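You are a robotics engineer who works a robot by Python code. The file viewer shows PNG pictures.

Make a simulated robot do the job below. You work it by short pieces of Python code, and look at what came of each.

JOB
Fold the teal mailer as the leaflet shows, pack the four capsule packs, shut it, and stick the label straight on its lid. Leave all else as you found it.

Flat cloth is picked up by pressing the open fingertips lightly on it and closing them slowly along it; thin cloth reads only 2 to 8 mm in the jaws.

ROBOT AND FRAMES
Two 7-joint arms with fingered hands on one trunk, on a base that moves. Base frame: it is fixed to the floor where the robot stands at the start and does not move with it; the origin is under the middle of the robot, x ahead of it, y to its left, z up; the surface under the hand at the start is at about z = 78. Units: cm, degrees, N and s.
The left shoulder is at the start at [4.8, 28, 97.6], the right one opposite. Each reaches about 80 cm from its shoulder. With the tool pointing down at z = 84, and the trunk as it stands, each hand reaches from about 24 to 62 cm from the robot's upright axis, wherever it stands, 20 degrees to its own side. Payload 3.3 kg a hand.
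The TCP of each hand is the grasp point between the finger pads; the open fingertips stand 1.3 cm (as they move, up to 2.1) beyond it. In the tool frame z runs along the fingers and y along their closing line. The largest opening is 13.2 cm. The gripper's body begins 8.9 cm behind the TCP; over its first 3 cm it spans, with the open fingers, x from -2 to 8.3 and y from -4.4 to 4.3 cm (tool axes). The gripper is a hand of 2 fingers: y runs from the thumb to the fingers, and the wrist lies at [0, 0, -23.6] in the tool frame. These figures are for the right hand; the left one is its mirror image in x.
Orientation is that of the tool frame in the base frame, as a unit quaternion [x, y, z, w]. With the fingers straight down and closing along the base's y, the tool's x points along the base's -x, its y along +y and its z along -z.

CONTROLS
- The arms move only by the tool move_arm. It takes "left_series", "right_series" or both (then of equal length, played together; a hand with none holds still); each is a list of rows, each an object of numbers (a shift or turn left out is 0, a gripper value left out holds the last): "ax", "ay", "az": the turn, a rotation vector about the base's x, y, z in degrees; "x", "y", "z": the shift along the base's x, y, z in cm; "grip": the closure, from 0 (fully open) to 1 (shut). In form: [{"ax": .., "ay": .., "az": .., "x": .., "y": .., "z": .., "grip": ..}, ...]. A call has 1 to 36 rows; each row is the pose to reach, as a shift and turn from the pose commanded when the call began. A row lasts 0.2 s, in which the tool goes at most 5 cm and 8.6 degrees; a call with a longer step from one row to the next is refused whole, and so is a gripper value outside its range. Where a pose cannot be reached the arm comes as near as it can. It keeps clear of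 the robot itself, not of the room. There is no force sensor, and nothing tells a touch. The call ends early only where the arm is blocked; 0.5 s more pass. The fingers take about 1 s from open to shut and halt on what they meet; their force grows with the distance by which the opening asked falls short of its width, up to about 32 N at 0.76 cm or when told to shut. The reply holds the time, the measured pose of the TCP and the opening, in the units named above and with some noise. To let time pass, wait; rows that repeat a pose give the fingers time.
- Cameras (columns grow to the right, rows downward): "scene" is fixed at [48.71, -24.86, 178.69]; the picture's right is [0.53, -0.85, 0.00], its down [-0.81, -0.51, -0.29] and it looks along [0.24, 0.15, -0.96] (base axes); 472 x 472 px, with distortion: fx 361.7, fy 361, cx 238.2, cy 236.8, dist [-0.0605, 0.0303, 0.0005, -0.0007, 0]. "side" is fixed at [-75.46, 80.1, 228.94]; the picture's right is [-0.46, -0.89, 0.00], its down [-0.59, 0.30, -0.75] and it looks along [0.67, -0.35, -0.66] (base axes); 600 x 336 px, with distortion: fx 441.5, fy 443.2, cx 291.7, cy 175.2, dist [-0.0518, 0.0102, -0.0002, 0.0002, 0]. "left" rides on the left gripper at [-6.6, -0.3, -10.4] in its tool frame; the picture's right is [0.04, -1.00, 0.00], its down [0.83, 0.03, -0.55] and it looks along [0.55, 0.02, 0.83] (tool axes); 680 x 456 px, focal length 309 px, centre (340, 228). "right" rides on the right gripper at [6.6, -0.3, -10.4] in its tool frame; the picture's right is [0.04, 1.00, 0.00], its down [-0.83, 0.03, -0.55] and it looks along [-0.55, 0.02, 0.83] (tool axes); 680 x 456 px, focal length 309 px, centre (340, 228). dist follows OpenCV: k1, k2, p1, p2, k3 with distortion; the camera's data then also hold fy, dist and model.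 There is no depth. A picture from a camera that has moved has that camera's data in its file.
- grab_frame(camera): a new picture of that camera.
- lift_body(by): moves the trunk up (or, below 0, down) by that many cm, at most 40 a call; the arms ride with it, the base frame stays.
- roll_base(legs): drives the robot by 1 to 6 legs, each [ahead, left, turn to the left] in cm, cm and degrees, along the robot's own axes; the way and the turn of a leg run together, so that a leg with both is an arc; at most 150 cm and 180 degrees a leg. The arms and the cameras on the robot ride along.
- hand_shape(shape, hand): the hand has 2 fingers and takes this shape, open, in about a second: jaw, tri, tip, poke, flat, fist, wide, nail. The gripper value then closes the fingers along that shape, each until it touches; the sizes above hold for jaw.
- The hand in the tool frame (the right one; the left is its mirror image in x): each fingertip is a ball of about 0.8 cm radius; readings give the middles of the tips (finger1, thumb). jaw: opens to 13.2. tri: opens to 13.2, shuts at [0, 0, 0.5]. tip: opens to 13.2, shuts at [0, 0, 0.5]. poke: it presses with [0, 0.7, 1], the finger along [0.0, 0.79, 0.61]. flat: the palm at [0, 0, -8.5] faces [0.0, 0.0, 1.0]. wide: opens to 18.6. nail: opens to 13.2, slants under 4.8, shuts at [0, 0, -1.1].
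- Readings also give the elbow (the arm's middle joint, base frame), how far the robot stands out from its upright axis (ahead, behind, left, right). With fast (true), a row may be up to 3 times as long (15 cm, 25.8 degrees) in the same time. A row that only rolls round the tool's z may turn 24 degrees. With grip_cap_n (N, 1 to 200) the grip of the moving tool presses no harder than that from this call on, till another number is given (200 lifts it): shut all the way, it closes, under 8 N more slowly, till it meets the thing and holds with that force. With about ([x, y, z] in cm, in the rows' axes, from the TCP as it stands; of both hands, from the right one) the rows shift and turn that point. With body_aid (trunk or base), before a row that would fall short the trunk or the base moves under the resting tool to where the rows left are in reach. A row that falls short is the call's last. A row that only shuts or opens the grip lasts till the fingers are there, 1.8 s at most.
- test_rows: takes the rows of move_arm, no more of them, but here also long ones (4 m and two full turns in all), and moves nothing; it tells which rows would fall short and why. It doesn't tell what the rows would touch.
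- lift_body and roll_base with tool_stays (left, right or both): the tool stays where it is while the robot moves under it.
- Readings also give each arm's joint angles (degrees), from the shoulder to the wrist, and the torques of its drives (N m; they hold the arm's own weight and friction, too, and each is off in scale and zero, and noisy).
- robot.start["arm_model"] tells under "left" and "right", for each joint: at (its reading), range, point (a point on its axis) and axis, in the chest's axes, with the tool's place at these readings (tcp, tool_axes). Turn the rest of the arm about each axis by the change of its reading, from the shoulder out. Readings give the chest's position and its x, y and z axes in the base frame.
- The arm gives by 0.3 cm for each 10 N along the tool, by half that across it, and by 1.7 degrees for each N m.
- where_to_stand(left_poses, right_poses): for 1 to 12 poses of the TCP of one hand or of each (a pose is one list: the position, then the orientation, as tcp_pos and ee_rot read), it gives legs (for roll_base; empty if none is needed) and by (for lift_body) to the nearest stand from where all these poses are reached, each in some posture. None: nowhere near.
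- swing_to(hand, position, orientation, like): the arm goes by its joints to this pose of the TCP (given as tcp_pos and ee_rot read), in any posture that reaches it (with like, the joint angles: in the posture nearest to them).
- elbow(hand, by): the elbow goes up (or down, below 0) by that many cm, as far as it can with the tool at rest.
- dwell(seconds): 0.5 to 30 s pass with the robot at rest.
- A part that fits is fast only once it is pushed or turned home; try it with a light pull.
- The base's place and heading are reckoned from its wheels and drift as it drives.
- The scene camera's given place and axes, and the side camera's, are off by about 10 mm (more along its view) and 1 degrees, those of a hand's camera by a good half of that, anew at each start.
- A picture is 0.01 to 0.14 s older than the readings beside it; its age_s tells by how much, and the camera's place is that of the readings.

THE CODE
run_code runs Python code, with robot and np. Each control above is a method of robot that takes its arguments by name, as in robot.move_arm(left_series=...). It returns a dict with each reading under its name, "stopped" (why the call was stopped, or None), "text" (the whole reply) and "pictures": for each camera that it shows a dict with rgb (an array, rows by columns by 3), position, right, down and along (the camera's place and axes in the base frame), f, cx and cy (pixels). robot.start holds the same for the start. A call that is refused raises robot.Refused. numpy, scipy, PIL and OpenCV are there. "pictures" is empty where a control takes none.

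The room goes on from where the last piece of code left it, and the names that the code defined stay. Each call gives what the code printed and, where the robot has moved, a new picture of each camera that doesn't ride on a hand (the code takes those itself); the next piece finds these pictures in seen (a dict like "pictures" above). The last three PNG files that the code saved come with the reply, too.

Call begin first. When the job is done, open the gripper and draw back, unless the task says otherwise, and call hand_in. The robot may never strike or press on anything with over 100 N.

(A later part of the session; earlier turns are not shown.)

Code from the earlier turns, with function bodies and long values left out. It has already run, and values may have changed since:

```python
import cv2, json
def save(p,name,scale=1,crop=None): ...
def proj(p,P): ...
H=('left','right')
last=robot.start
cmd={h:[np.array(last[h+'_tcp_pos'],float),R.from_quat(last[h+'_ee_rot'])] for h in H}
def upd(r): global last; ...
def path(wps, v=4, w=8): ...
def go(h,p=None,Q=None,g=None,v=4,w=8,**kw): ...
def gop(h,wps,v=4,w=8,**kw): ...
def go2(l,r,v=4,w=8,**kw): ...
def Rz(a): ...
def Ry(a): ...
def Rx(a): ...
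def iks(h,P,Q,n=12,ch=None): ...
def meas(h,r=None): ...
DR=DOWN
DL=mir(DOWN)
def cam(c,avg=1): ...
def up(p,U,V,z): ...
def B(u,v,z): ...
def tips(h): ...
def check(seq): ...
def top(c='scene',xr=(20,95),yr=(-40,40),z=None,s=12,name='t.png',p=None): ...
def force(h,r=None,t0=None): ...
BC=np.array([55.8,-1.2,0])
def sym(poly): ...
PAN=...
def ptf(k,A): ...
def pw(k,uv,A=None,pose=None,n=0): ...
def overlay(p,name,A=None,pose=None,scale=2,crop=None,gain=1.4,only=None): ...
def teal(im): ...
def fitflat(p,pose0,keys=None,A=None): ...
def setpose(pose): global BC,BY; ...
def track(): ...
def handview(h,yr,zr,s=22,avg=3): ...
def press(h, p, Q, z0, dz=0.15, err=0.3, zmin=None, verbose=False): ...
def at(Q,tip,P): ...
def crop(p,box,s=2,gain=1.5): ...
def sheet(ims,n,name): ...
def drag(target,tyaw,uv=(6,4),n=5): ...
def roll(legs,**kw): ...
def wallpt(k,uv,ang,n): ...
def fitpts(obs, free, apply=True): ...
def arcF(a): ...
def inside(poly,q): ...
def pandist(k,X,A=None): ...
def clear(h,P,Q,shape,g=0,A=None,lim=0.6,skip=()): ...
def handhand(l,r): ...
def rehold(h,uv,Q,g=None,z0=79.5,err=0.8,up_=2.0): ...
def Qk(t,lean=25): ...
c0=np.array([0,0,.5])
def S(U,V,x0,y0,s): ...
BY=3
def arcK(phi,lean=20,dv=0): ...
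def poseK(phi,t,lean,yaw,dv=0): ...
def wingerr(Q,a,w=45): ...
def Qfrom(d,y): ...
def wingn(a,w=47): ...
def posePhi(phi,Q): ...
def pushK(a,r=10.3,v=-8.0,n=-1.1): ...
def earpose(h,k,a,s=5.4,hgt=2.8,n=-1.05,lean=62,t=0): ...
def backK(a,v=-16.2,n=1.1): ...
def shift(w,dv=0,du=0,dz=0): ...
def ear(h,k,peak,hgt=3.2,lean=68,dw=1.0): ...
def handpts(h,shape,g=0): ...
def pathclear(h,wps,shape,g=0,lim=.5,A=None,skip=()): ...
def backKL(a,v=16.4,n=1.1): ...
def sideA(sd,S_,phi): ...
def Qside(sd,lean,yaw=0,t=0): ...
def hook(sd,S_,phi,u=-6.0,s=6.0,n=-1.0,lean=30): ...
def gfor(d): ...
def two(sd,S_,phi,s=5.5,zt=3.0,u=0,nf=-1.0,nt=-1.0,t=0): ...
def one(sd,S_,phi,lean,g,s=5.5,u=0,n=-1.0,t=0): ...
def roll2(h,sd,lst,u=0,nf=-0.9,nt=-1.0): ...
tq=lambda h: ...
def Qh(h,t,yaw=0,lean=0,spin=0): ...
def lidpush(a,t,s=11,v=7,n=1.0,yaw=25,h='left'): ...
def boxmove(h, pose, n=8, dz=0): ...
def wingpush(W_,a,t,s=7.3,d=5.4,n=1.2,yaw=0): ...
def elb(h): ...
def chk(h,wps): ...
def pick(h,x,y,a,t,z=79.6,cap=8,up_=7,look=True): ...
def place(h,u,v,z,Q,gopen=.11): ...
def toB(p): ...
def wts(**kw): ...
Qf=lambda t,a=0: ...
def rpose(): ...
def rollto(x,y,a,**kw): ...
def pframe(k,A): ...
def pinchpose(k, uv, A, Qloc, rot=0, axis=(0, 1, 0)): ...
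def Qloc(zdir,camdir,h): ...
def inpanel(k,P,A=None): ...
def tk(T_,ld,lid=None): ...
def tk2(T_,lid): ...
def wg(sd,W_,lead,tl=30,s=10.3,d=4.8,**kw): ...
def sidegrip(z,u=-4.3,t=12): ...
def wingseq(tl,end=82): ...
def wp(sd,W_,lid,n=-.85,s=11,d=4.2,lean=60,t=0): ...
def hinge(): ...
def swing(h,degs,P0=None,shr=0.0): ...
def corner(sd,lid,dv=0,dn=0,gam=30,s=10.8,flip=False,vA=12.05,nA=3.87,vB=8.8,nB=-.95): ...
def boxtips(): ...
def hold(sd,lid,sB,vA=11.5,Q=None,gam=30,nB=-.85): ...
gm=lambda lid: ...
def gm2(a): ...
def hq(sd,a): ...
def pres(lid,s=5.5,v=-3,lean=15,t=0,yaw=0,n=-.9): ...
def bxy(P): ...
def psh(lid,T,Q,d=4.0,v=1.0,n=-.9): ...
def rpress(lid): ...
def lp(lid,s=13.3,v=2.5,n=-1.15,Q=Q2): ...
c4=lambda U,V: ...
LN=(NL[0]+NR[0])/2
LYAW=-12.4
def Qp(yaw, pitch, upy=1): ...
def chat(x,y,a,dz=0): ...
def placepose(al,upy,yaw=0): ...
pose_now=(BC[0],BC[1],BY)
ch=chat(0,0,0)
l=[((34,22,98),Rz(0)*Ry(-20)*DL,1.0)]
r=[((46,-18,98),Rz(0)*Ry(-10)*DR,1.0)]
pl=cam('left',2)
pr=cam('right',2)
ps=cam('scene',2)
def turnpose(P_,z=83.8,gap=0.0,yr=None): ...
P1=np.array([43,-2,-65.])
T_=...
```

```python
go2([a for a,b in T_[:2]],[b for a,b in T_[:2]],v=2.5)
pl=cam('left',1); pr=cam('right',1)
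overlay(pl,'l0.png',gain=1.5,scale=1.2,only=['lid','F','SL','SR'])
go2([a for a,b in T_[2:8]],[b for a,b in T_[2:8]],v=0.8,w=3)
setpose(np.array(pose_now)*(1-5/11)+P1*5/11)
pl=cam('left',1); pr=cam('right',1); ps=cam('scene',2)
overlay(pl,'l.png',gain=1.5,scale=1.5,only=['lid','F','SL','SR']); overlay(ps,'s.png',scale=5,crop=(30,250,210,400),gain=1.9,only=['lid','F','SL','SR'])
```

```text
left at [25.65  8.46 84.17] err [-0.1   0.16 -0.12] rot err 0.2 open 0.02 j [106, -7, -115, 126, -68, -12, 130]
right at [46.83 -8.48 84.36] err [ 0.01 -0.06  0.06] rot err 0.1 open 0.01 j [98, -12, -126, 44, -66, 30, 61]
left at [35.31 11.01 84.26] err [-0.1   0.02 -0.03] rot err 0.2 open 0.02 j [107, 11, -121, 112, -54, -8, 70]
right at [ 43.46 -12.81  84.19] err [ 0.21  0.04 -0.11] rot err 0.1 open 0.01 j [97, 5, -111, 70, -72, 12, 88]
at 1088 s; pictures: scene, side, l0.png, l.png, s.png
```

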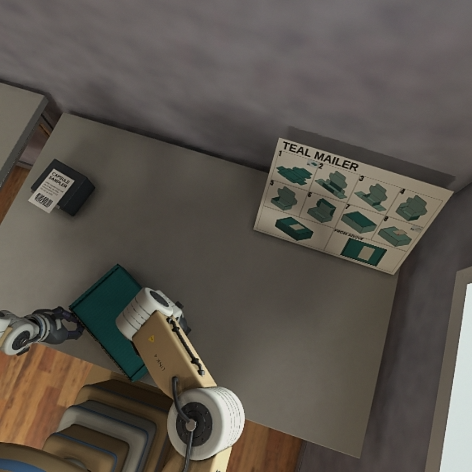

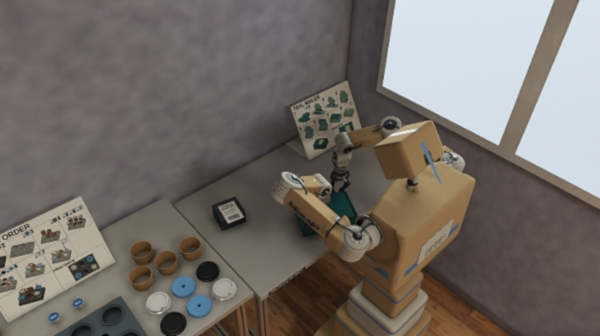

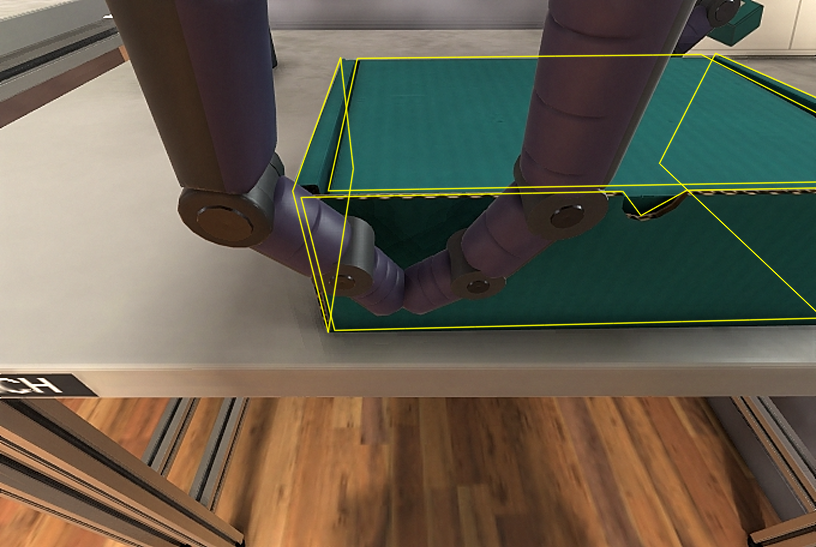

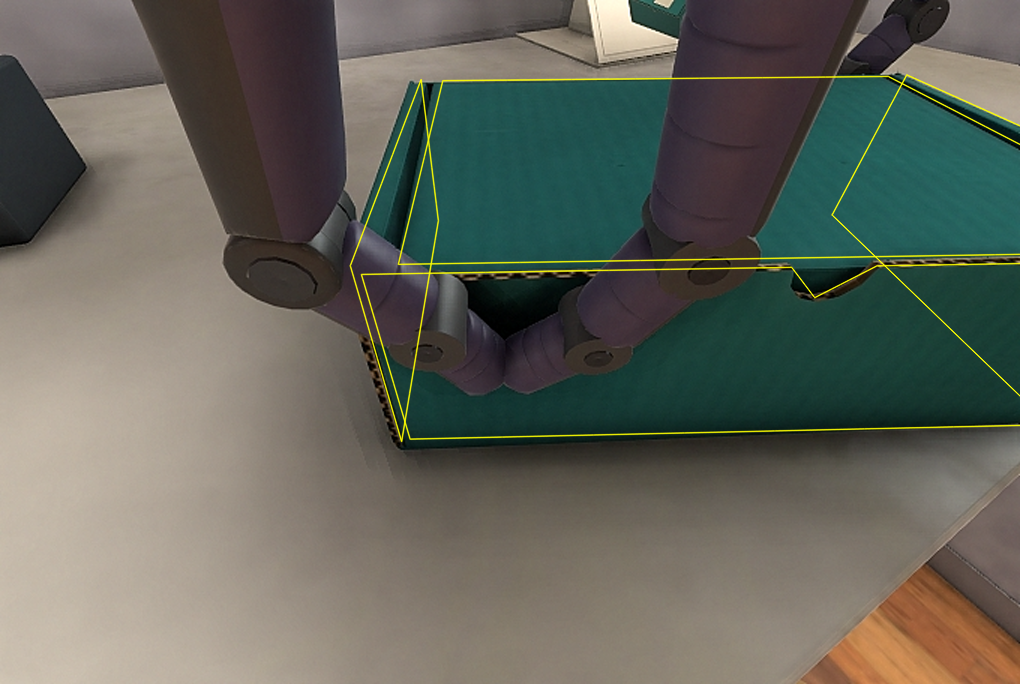

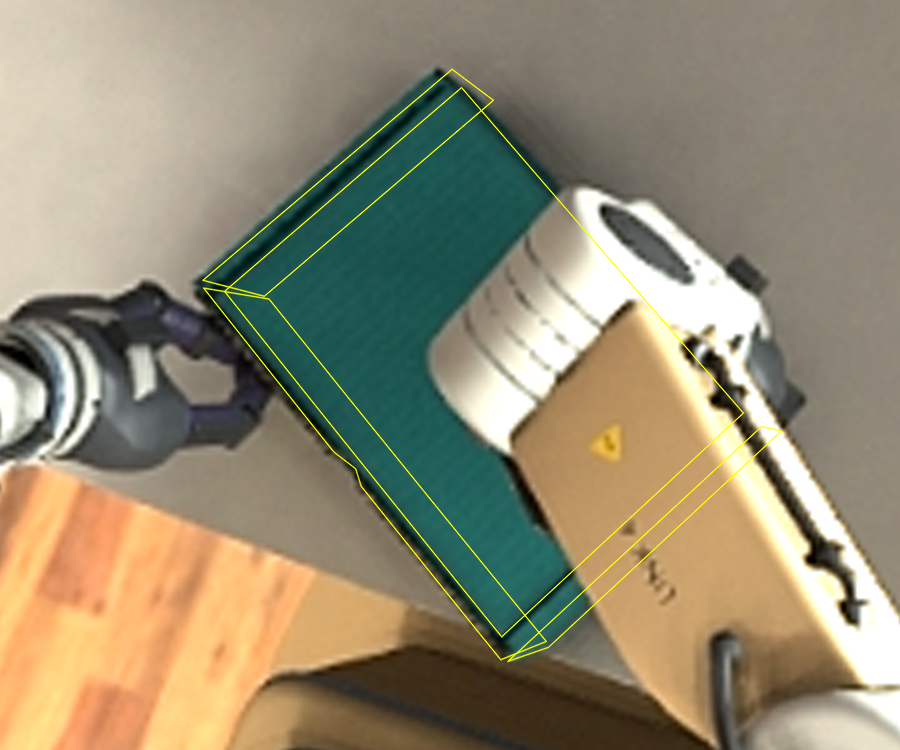

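```python
go2([a for a,b in T_[8:]],[b for a,b in T_[8:]],v=0.8,w=3)
setpose(P1)
e1=turnpose(P1,gap=1.5); e2=turnpose(P1,z=93,gap=2.5)
go2([e1[0],e2[0]],[e1[1],e2[1]],v=2)
l=[((42,24,100),Rz(-55)*Ry(-10)*DL,0.0)]; r=[((38,-22,102),Rz(10)*Ry(-10)*DR,0.0)]
go2(l,r,v=3)
upd(robot.dwell(seconds=1))
pl=cam('left',2); pr=cam('right',2); ps=cam('scene',2)
overlay(pl,'l.png',gain=1.5,scale=1.5,only=['lid','F','SL','SR']); overlay(pr,'r.png',gain=1.5,scale=1.5,only=['lid','F','SL','SR']); overlay(ps,'s.png',scale=5,crop=(30,230,210,400),gain=1.9,only=['lid','F','SL','SR'])
```

```text
left at [46.76 10.   84.24] err [-0.03  0.02 -0.05] rot err 0.2 open 0.02 j [105, 6, -127, 75, -45, 20, 10]
right at [ 39.15 -13.85  84.15] err [-0.04  0.08 -0.15] rot err 0.2 open 0.01 j [100, 11, -111, 88, -71, 8, 126]
left at [45.7  12.21 93.38] err [-0.04 -0.03 -0.11] rot err 0.2 open 0.02 j [117, 12, -123, 84, -52, 26, 12]
right at [ 40.31 -16.05  93.52] err [0.06 0.14 0.02] rot err 0.1 open 0.01 j [116, 14, -113, 91, -73, 22, 124]
left at [ 42.06  24.11 100.  ] err [ 0.06  0.11 -0.  ] rot err 0.3 open 13.21 j [132, 31, -126, 100, -60, 29, 13]
right at [ 38.07 -21.99 101.93] err [ 0.07  0.01 -0.07] rot err 0.2 open 13.18 j [134, 30, -115, 114, -70, 22, 72]
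at 1097 s; pictures: scene, side, l.png, r.png, s.png
```

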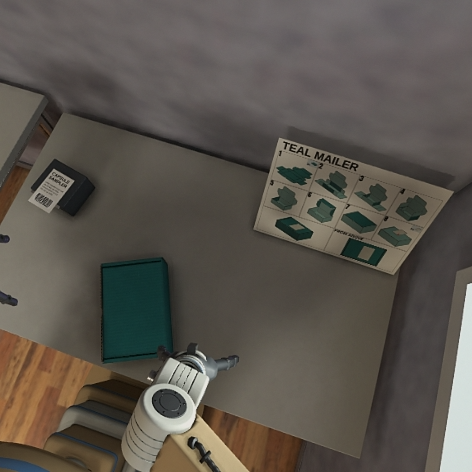

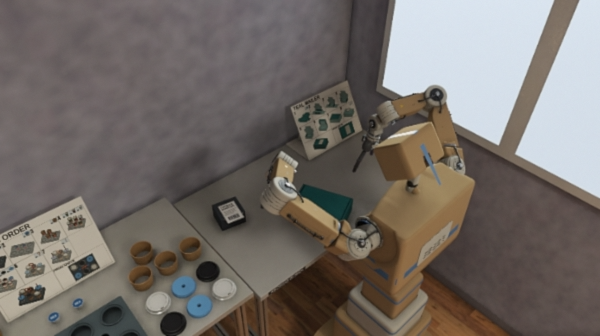

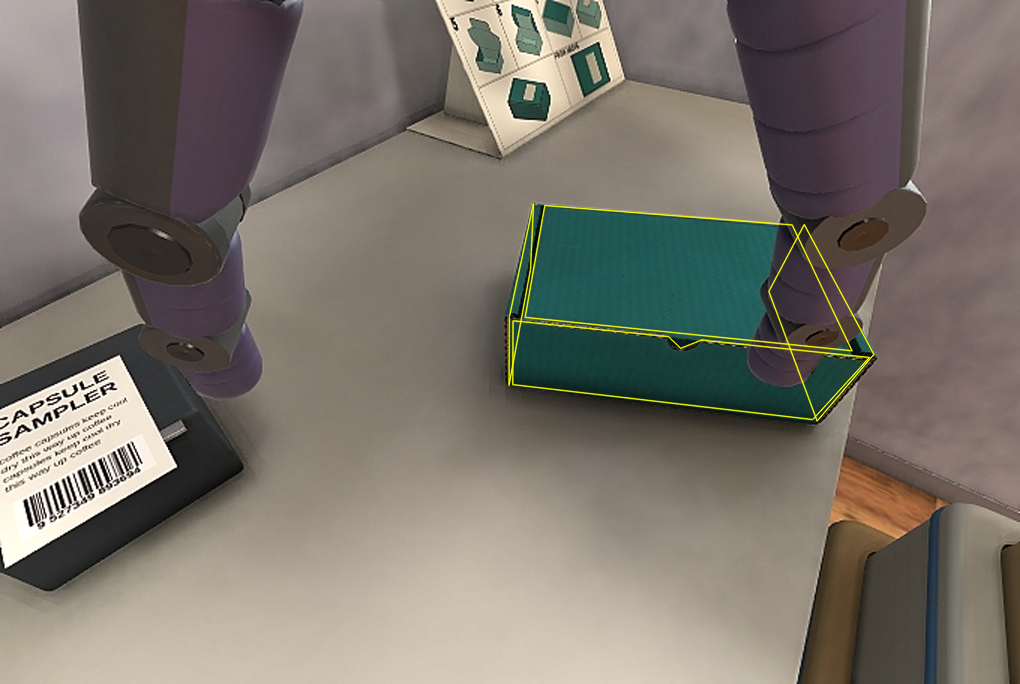

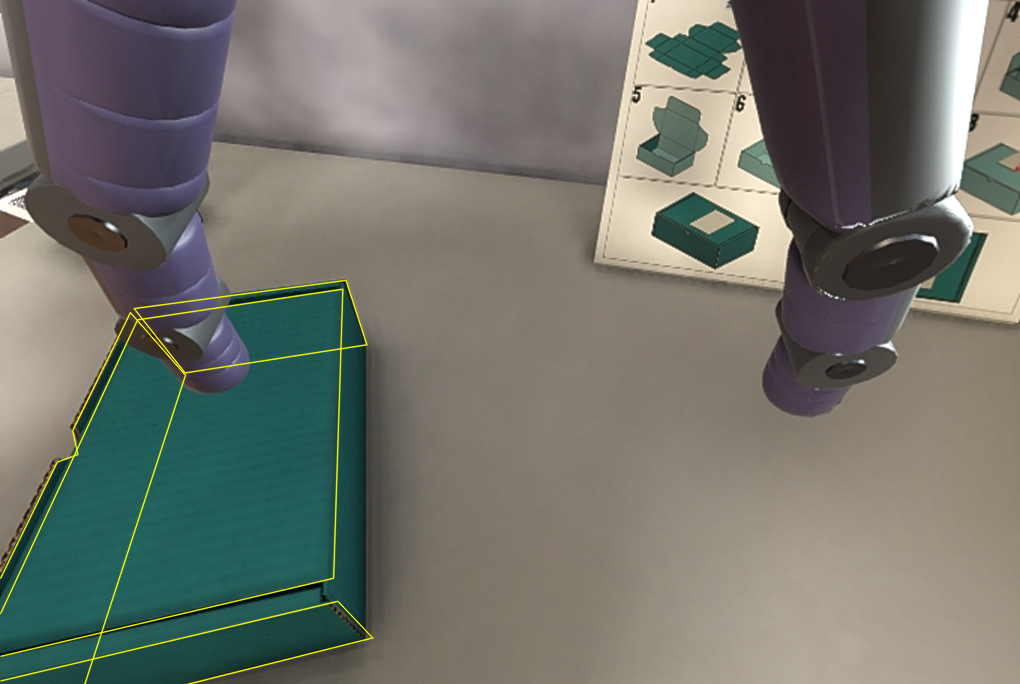

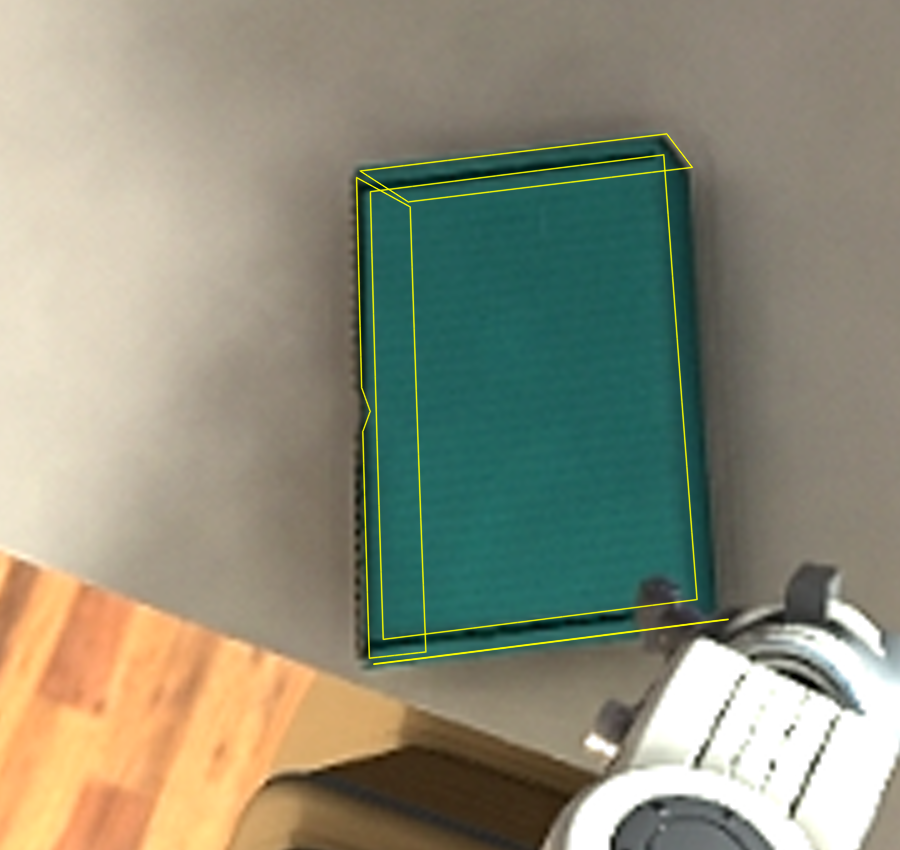

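```python
obs=[(pl,'SL',(8,20.15),531,204,1.5),(pl,'SL',(-8,20.15),506,315,1.5),(pl,'SL',(-8,12.3),508,386,1.5),(pl,'SR',(-8,-20.15),875,355,1.5),(pl,'SR',(-8,-12.3),819,422,1.5),
(pr,'SL',(8,20.15),345,281,1.5),(pr,'SR',(8,-20.15),335,603,1.5),(pr,'SR',(8,-12.3),368,638,1.5)]
fitpts(obs,['x','y','a'])
print([np.round(up(pl,U/1.5*2,V/1.5*2,85.55),2) for U,V in ((5,566),(177,466),(120,355))])
ld=Rz(LYAW).apply([1,0,0]); Qk_=Qp(LYAW,10,1)
def lab(d,dz=0,dv=0): return (LN+d*ld+Rz(LYAW).apply([0,dv,dz])-Qk_.apply(c0),Qk_,None)
route=[((48,32,98),Rz(-30)*Ry(-40)*DL,.6),((52,34,95),Qp(-15,35,1),None),lab(-5,2)]
pp=placepose(20,1)
rest=[lab(1),lab(0,4),((52,24,95),Qp(-35,15,1),None),(pp[0]+[0,0,4],pp[1],None),(pp[0],pp[1],None)]
print(chk('left',route)); print(pathclear('left',route,'jaw',.3,lim=3))
print(check(path({'left':route+rest},5,8)))
```

```text
{'x': 42.98, 'y': -1.87, 'a': -65.23} res [-1.6  0.2 -1.5 -1.8 -0.1  0.2  0.8 -0.8  1.4 -0.5 -0.1  0.3  0.5  0.6 -1.2 -0.4]
[array([61.55, 37.61, 85.55]), array([59.78, 30.19, 85.55]), array([70.9 , 27.64, 85.55])]
True
{}
(True, 'every row is in reach')
at 1097 s; pictures: scene, side
```

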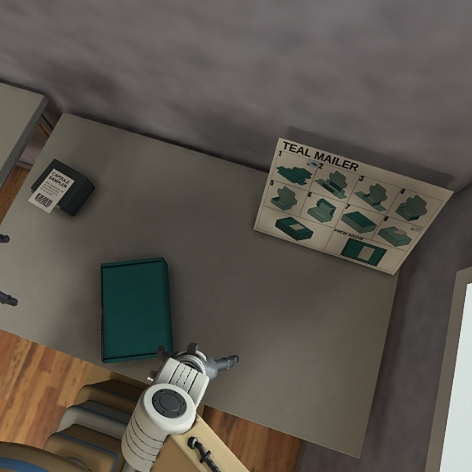

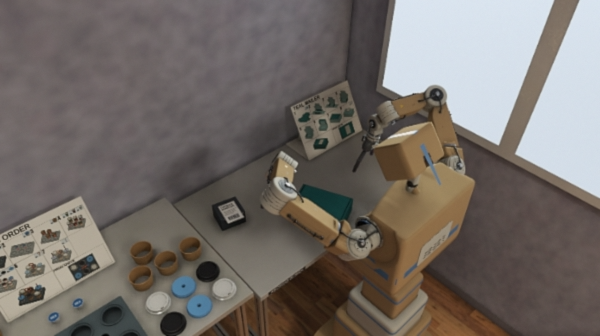

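```python
for w in route:
    go('left',w[0],w[1],g=w[2],v=3,grip_cap_n=20); print(elb('left'))
upd(robot.dwell(seconds=1))
pl=cam('left',2); ps=cam('scene',2)
print(tips('left'))
save(crop(pl,(0,0,680,456),2,1.4),'l.png'); save(crop(ps,(0,130,150,330),5,1.7),'s.png')
```

```text
left at [48.   32.19 98.05] err [0.   0.19 0.05] rot err 0.4 open 4.86 j [123, 64, -122, 112, -43, -1, 18]
[ 14.2  53.6 124.1]
left at [51.9  34.   94.79] err [-0.1   0.   -0.21] rot err 0.1 open 5.35 j [102, 69, -116, 115, -21, -25, 105]
[ 13.5  54.5 118.6]
left at [55.02 35.1  87.55] err [-0.09 -0.02 -0.09] rot err 0.2 open 5.33 j [66, 56, -121, 91, 48, -21, 78]
[ 16.4  50.9 108.6]
[[56.08 34.88 90.81]
 [54.85 35.13 84.01]]
at 1105 s; pictures: scene, side, l.png, s.png
```

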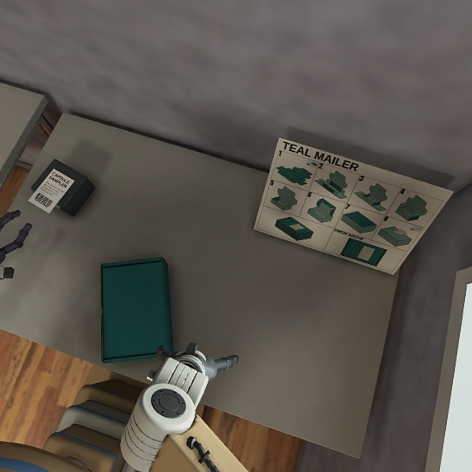

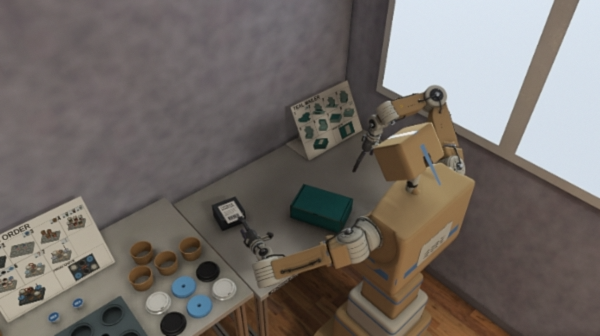

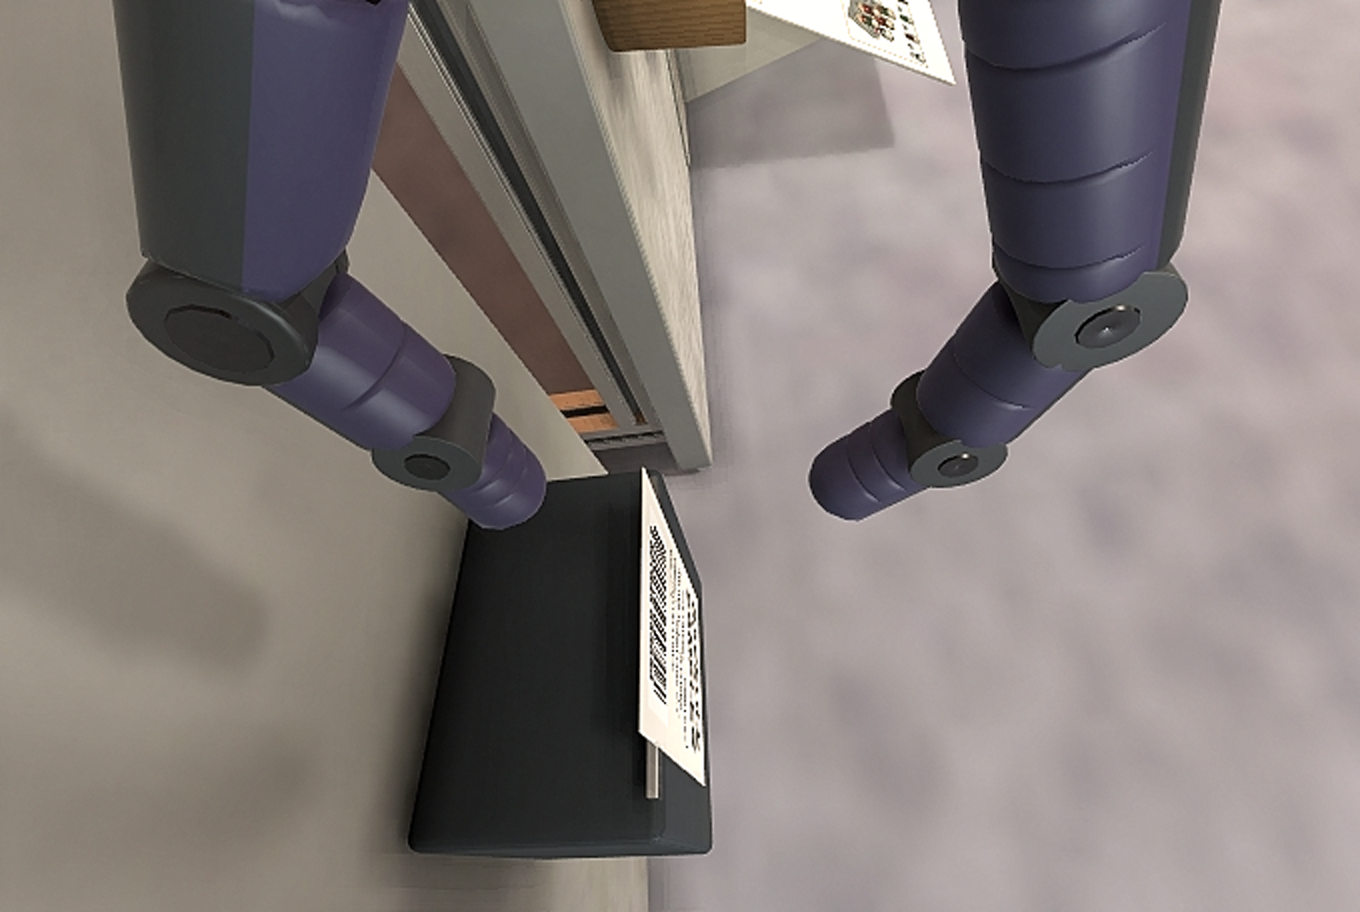

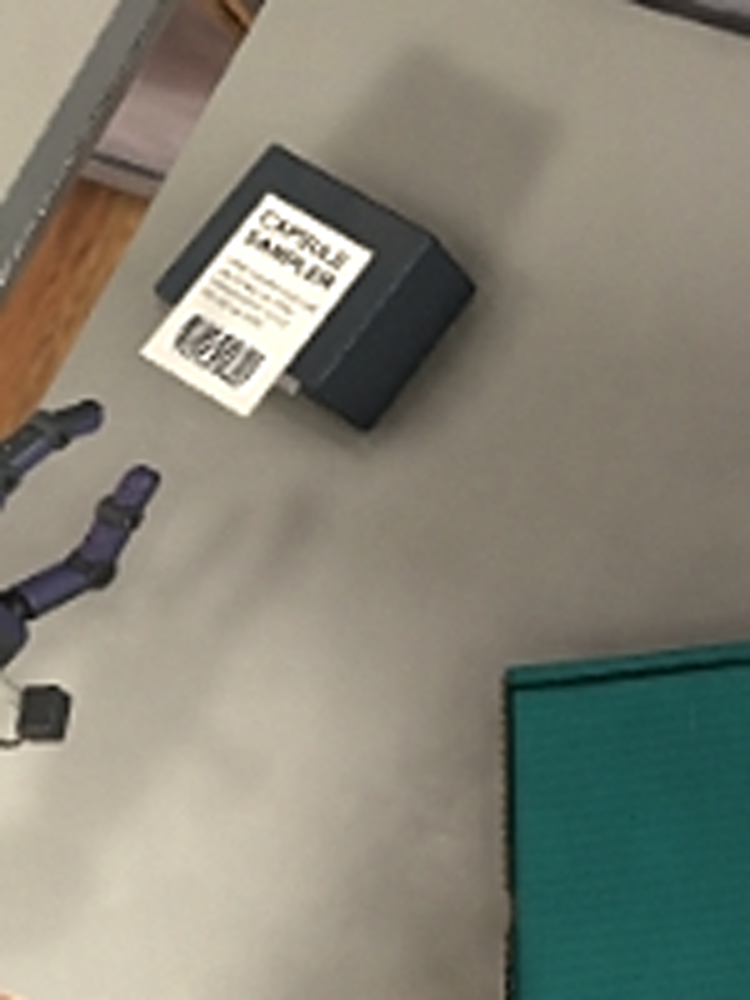

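```python
Qk_=Qp(LYAW,7,1)
def labcorners(c,Rl): return c+Rl.apply([[-5.72,3.8,0],[-5.72,-3.8,0],[5.72,-3.8,0],[5.72,3.8,0]])
def ovl(p,name,polys,scale=2,gain=1.4,cr=None,pts=()):
    im=np.clip(p['rgb']*gain,0,255).astype(np.uint8); flip=p['name'] in H
    if flip: im=im[::-1,::-1].copy()
    im=cv2.resize(im,None,fx=scale,fy=scale,interpolation=cv2.INTER_CUBIC)
    def uvs(X):
        uv=proj(p,np.atleast_2d(X))
        if flip: uv=np.array([680,456])-uv
        return uv*scale-.5
    for X,col in zip(polys,((255,0,0),(255,255,0),(0,128,255))):
        uv=uvs(X)
        for i in range(len(uv)): cv2.line(im,tuple(int(a*16) for a in uv[i]),tuple(int(a*16) for a in uv[(i+1)%len(uv)]),col,1,cv2.LINE_AA,4)
    for X in pts: cv2.circle(im,tuple(int(a) for a in uvs(X)[0]),3,(0,255,0),-1)
    if cr: im=im[int(cr[1]*scale):int(cr[3]*scale),int(cr[0]*scale):int(cr[2]*scale)]
    save(im,name)
w=lab(-2,0); go('left',w[0],w[1],g=.78,v=1.5); upd(robot.dwell(seconds=1))
print(tips('left'),tips('left').mean(0),elb('left'))
pl=cam('left',2); ps=cam('scene',2)
ovl(pl,'l.png',[labcorners(LN+5.72*ld,Rz(LYAW))],scale=3,cr=(160,120,520,456),pts=tips('left'))
ovl(ps,'s.png',[labcorners(LN+5.72*ld,Rz(LYAW))],scale=7,cr=(0,150,120,270),pts=tips('left'))
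```

```text
left at [57.87 34.37 85.55] err [-0.16 -0.1  -0.06] rot err 0.2 open 2.93 j [62, 48, -121, 76, 51, -18, 84]
[[58.62 34.23 87.67]
 [58.06 34.38 83.22]] [58.34 34.3  85.44] [ 18.6  48.  105.7]
at 1107 s; pictures: scene, side, l.png, s.png
```

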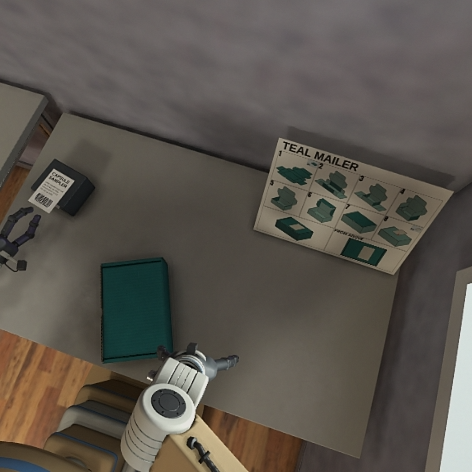

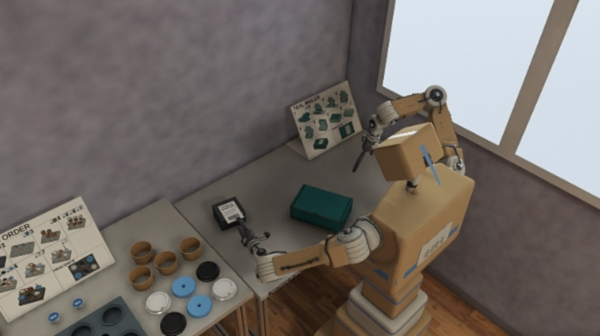

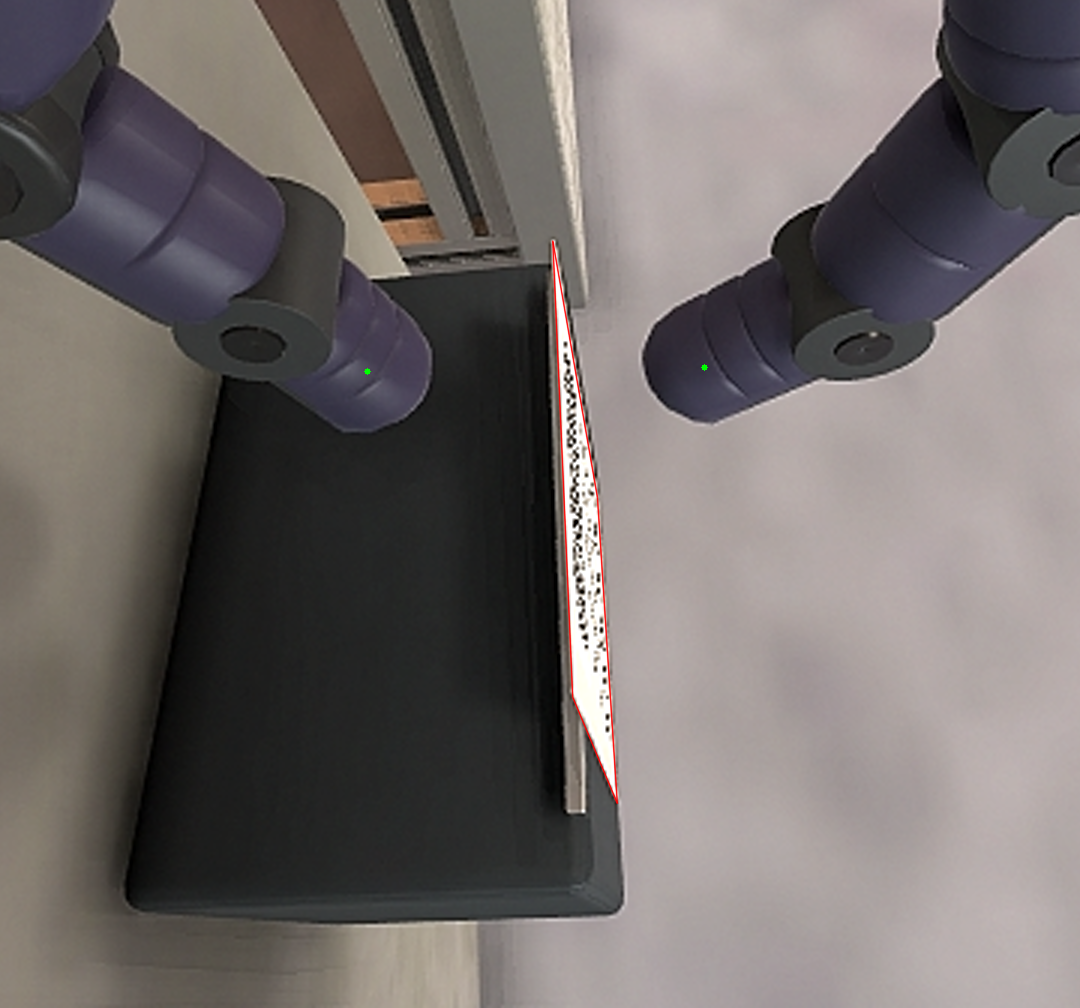

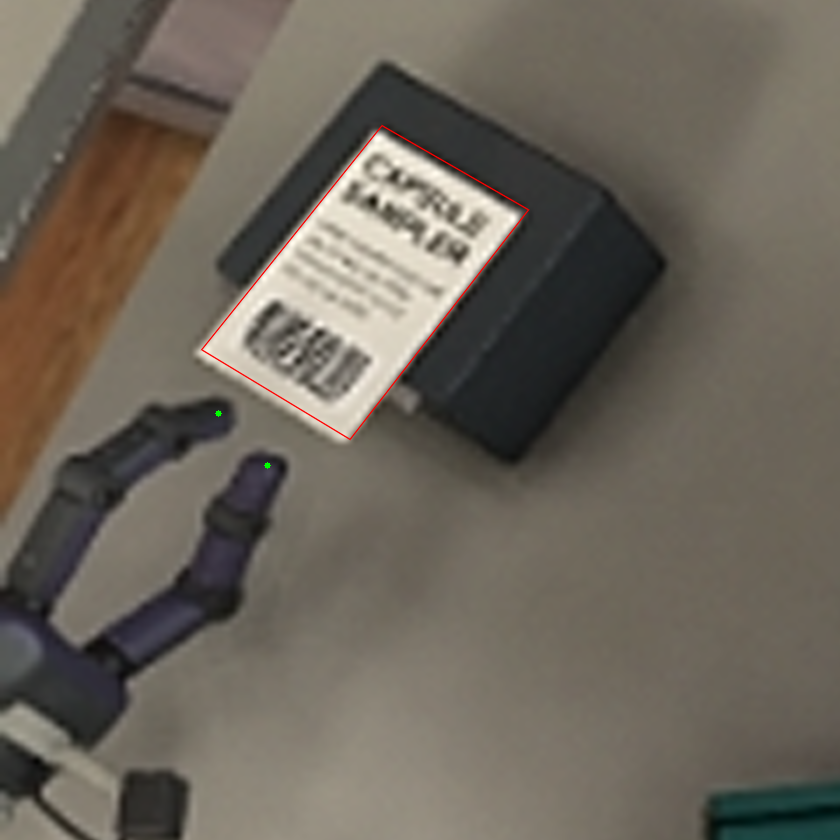

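```python
w=lab(1.2,0.15,0.05); go('left',w[0],w[1],v=1)
print(tips('left'),tips('left').mean(0))
pl=cam('left',1); ovl(pl,'l0.png',[labcorners(LN+5.72*ld,Rz(LYAW))],scale=2.5,cr=(160,120,520,456),pts=tips('left'))
go('left',g=0.88,grip_cap_n=16); 
print(tips('left'),last['left_opening'])
go('left',g=1.0,grip_cap_n=16); upd(robot.dwell(seconds=1.5))
print(tips('left'),last['left_opening'])
pl=cam('left',2); ps=cam('scene',2)
ovl(pl,'l.png',[labcorners(LN+5.72*ld,Rz(LYAW))],scale=3,cr=(160,120,520,456),pts=tips('left'))
ovl(ps,'s.png',[labcorners(LN+5.72*ld,Rz(LYAW))],scale=7,cr=(0,150,120,270),pts=tips('left'))
```

```text
left at [61.1  33.78 85.84] err [-0.06 -0.05  0.08] rot err 0.2 open 2.89 j [62, 44, -118, 68, 46, -16, 88]
[[61.87 33.62 87.96]
 [61.31 33.76 83.51]] [61.59 33.69 85.73]
left at [61.09 33.81 85.84] err [-0.08 -0.02  0.08] rot err 0.3 open 1.54 j [62, 44, -118, 68, 46, -16, 88]
[[61.66 33.58 87.05]
 [61.39 33.84 84.33]] 1.54
left at [61.09 33.81 85.85] err [-0.08 -0.02  0.09] rot err 0.3 open 0.02 j [62, 44, -118, 68, 46, -16, 88]
[[61.61 33.67 86.37]
 [61.4  33.75 85.24]] 0.02
at 1112 s; pictures: scene, side, l0.png, l.png, s.png
```

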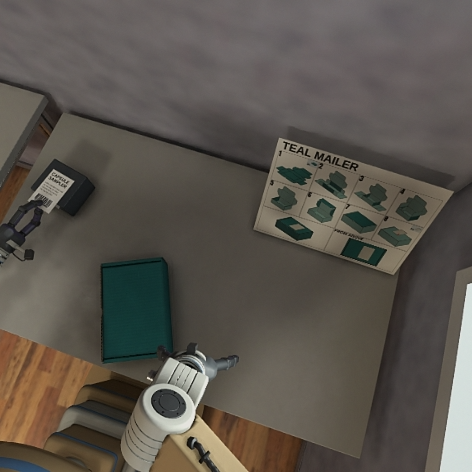

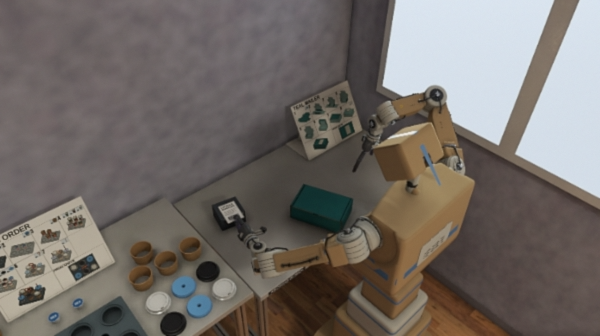

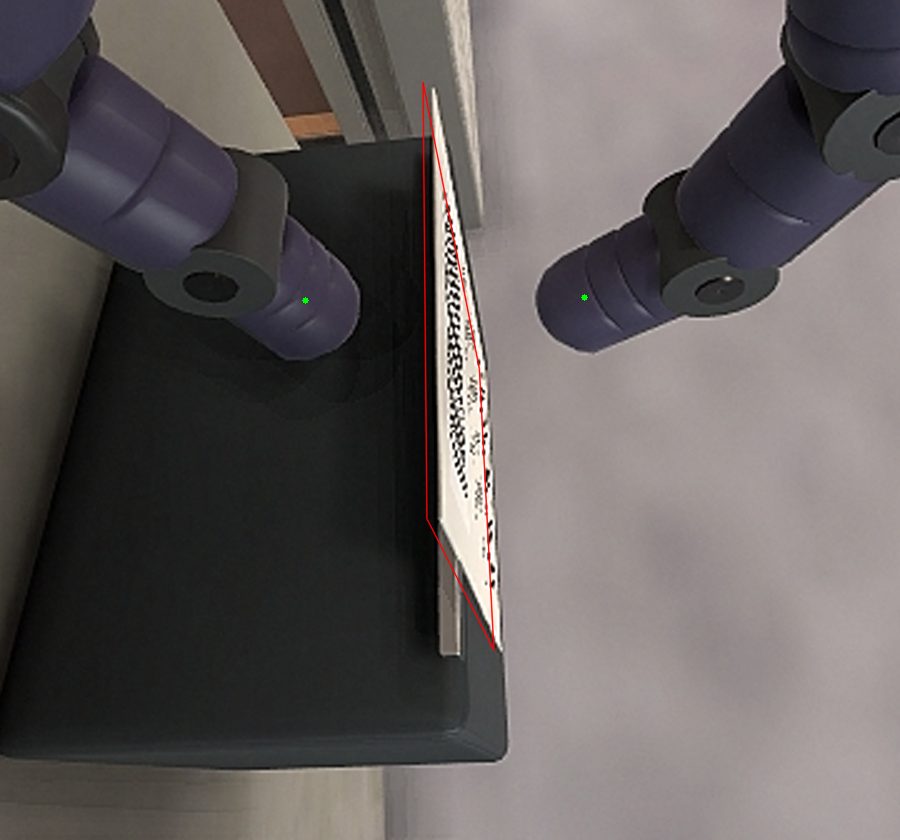

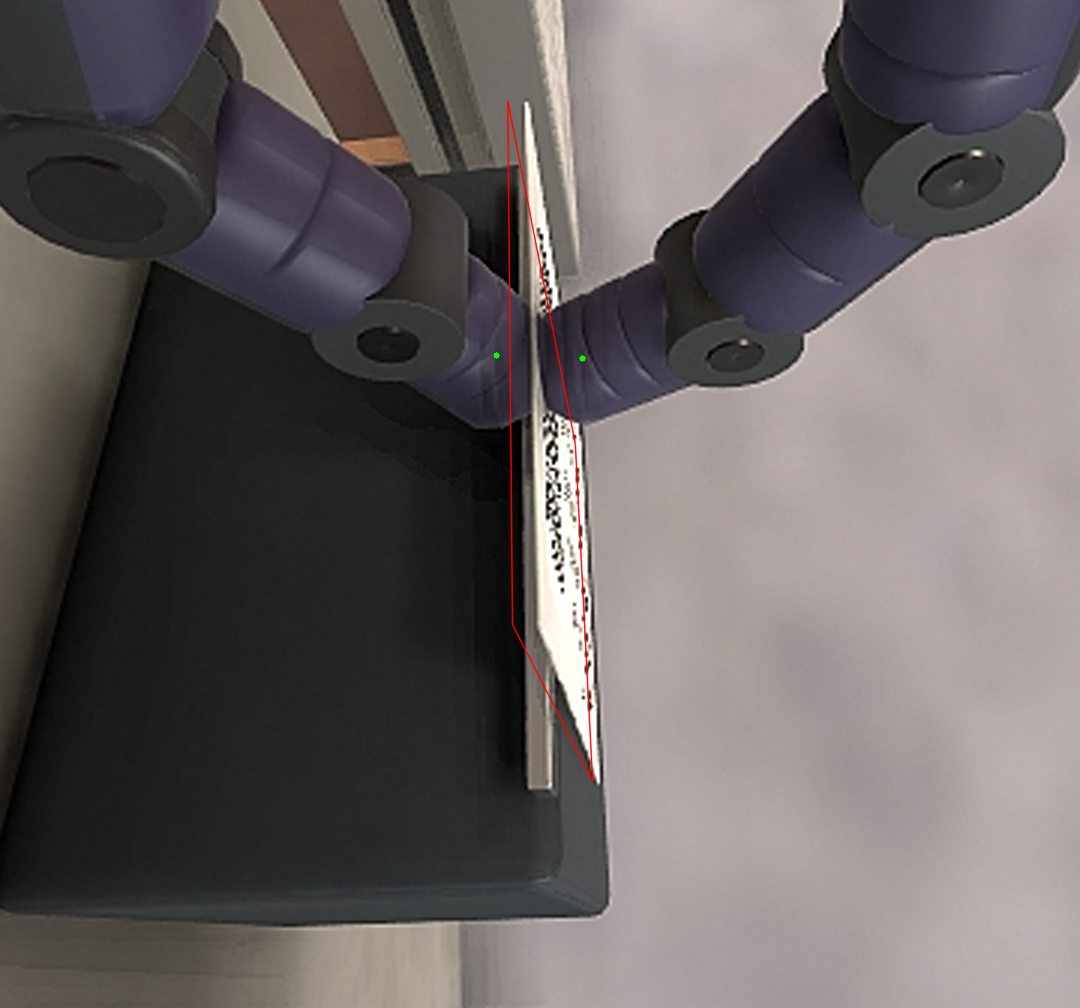

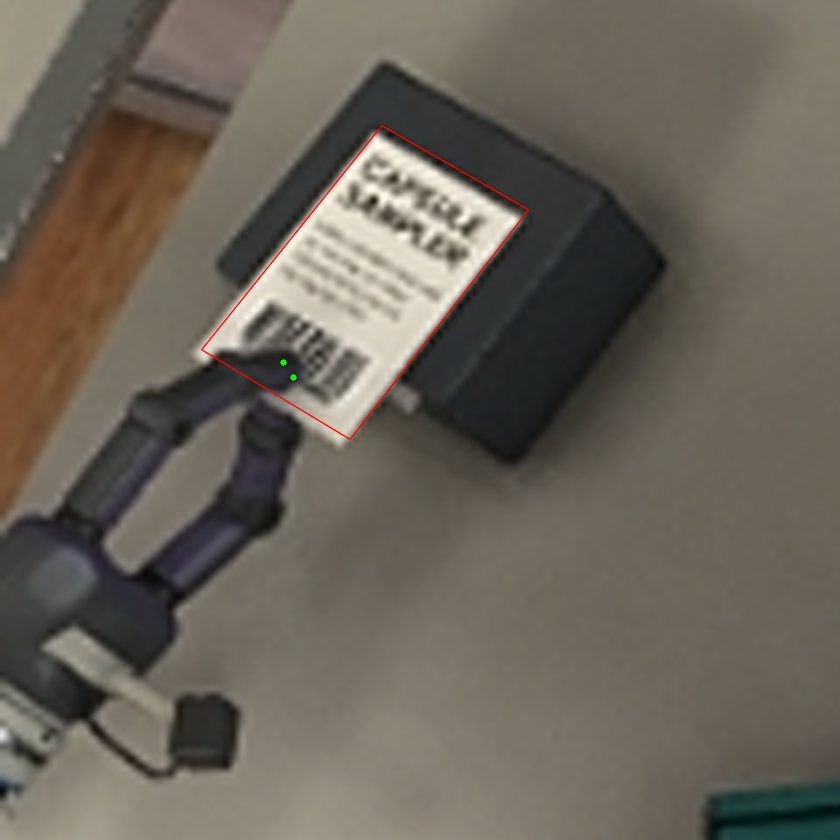

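```python
t0l=tq('left')
go('left',cmd['left'][0]+[0,0,1.5],v=0.4)
print(tips('left'),force('left',t0=t0l))
pl=cam('left',2); ps=cam('scene',2)
ovl(pl,'l.png',[labcorners(LN+5.72*ld,Rz(LYAW))],scale=3,cr=(160,120,520,456),pts=tips('left'))
ovl(ps,'s.png',[labcorners(LN+5.72*ld,Rz(LYAW))],scale=7,cr=(0,150,120,270),pts=tips('left'))
```

```text
left at [61.17 33.78 87.25] err [ 0.01 -0.05 -0.01] rot err 0.3 open 0.02 j [65, 46, -117, 72, 44, -17, 87]
[[61.7  33.64 87.77]
 [61.48 33.71 86.64]] [ 0.7   0.06 -0.56]
at 1113 s; pictures: scene, side, l.png, s.png
```

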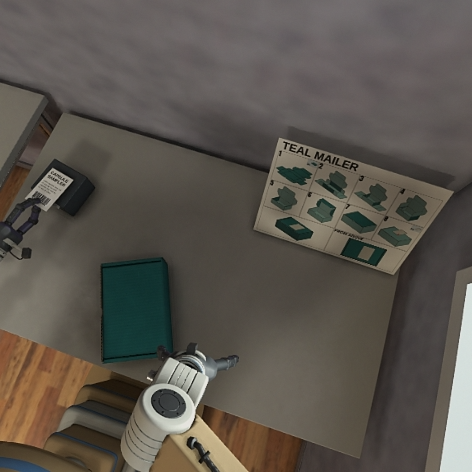

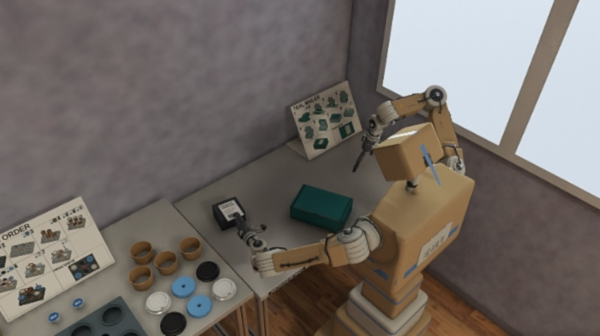

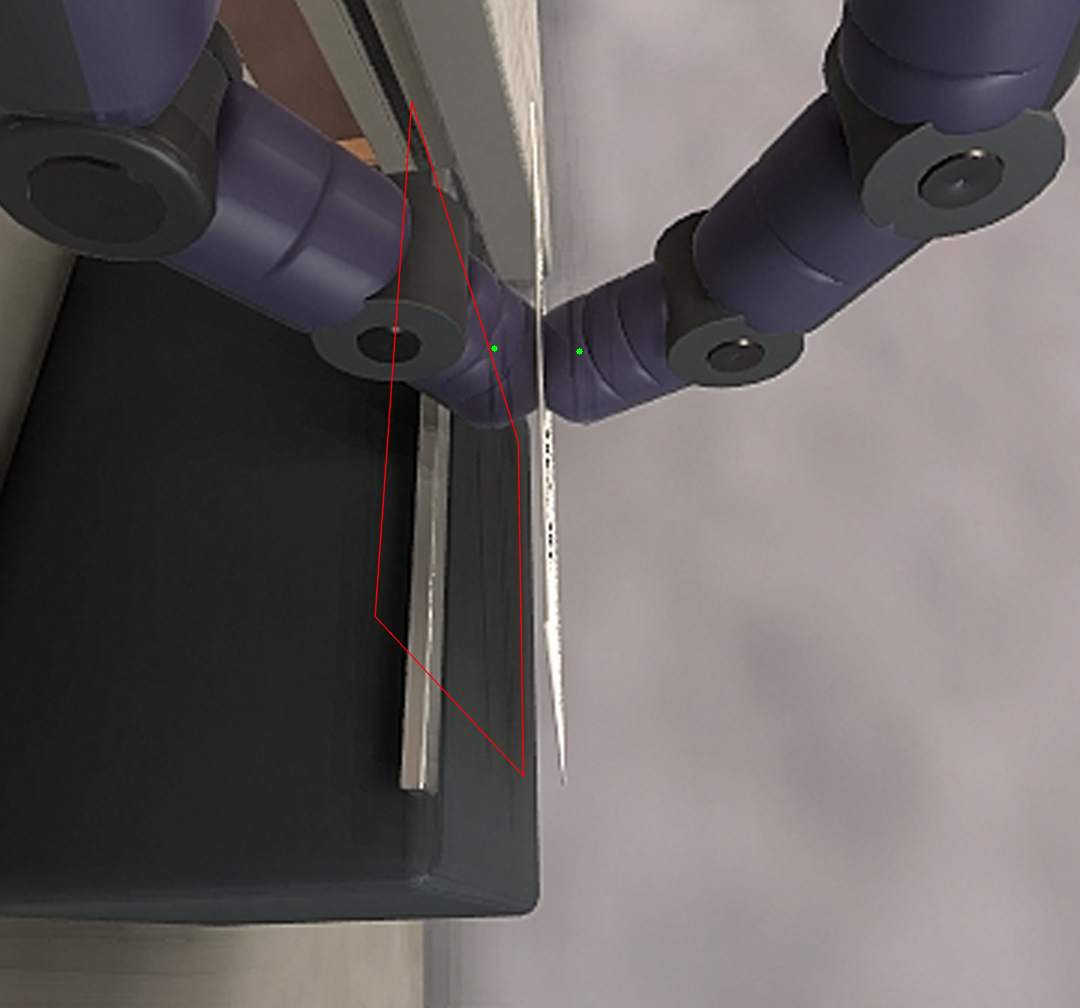

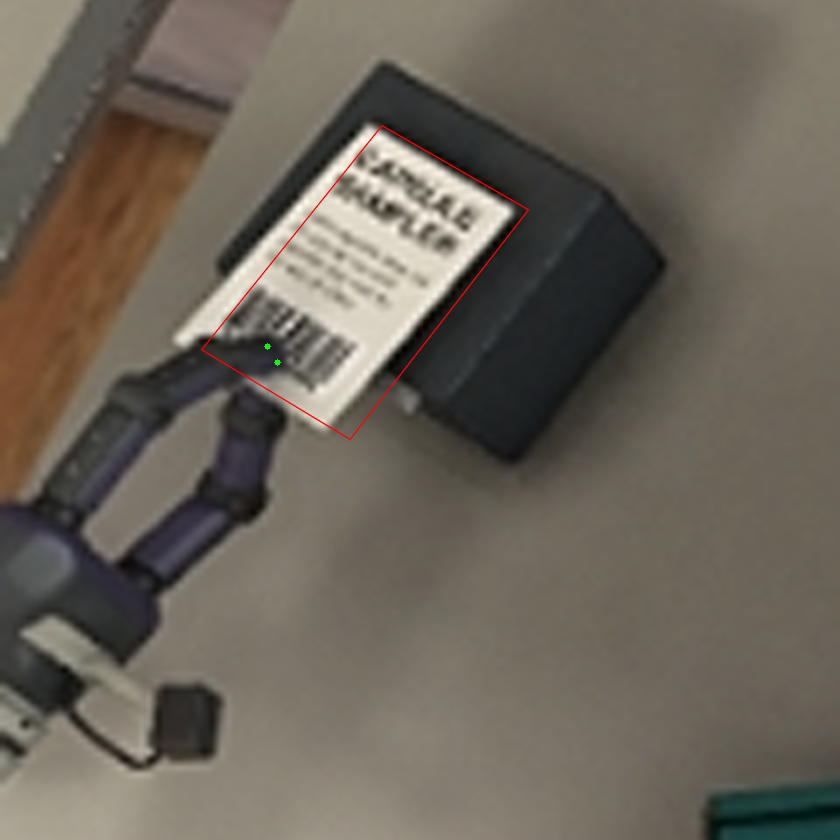

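```python
Pm,Qm=meas('left')
Rl=Rz(LYAW)*Ry(5); cl=Pm+Qm.apply(c0)+Rl.apply([4.65,0.03,0])
IH=(Qm.inv().apply(cl-Pm),Qm.inv()*Rl); print(IH[0],IH[1].as_matrix().round(3))
def labnow():
    Pm,Qm=meas('left'); return Pm+Qm.apply(IH[0]),Qm*IH[1]
ZL=86.12
def labpose(al,dz=0,du=0,dv=0,da=0):
    Rl=Rz(BY+da)*Ry(al); far=B(5.72+du,-2+dv,ZL+dz); c=far-Rl.apply([5.72,0,0])
    Q=Rl*IH[1].inv(); return (c-Q.apply(IH[0]),Q,None)
wps=[(cmd['left'][0]+[-1,0,4],None,None),((52,24,95),Qp(-35,12,1),None),labpose(20,dz=4)]
print(chk('left',wps))
Qv=Rz(20)*Ry(-5)*DR
print(chk('right',[((41,-13,97),Qv,None)]),handhand((*wps[-1][:2],'jaw',1),(np.array([41,-13,97.]),Qv,'jaw',0)))
gop('left',wps,v=1.5,w=4); print(elb('left'))
go('right',(41,-13,97),Qv,v=2)
pl=cam('left',2); pr=cam('right',2); ps=cam('scene',2)
tgt=lambda: labcorners(B(0,-2,ZL),Rz(BY))
lidp=lambda: pw('lid',PAN['lid'][3],n=-.15)
ovl(pl,'l.png',[labcorners(*labnow()),tgt(),lidp()],scale=1.5)
ovl(pr,'r.png',[labcorners(*labnow()),tgt(),lidp()],scale=2)
ovl(ps,'s.png',[labcorners(*labnow()),tgt(),lidp()],scale=6,cr=(50,240,200,380))
```

```text
[0.02 0.18 5.15] [[-0.    1.   -0.  ]
 [ 0.04  0.    1.  ]
 [ 1.    0.   -0.04]]
True
True (5.5, 'f1mid', 'f1distTIP')
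left at [39.2   1.28 93.87] err [-0.06 -0.08  0.01] rot err 0.3 open 0.02 j [87, 40, -119, 120, 8, -17, 76]
[ 24.3  44.8 114.6]
right at [ 40.99 -13.09  96.97] err [-0.01 -0.09 -0.03] rot err 0.1 open 13.18 j [122, 11, -116, 93, -66, 24, 62]
at 1122 s; pictures: scene, side, l.png, r.png, s.png
```

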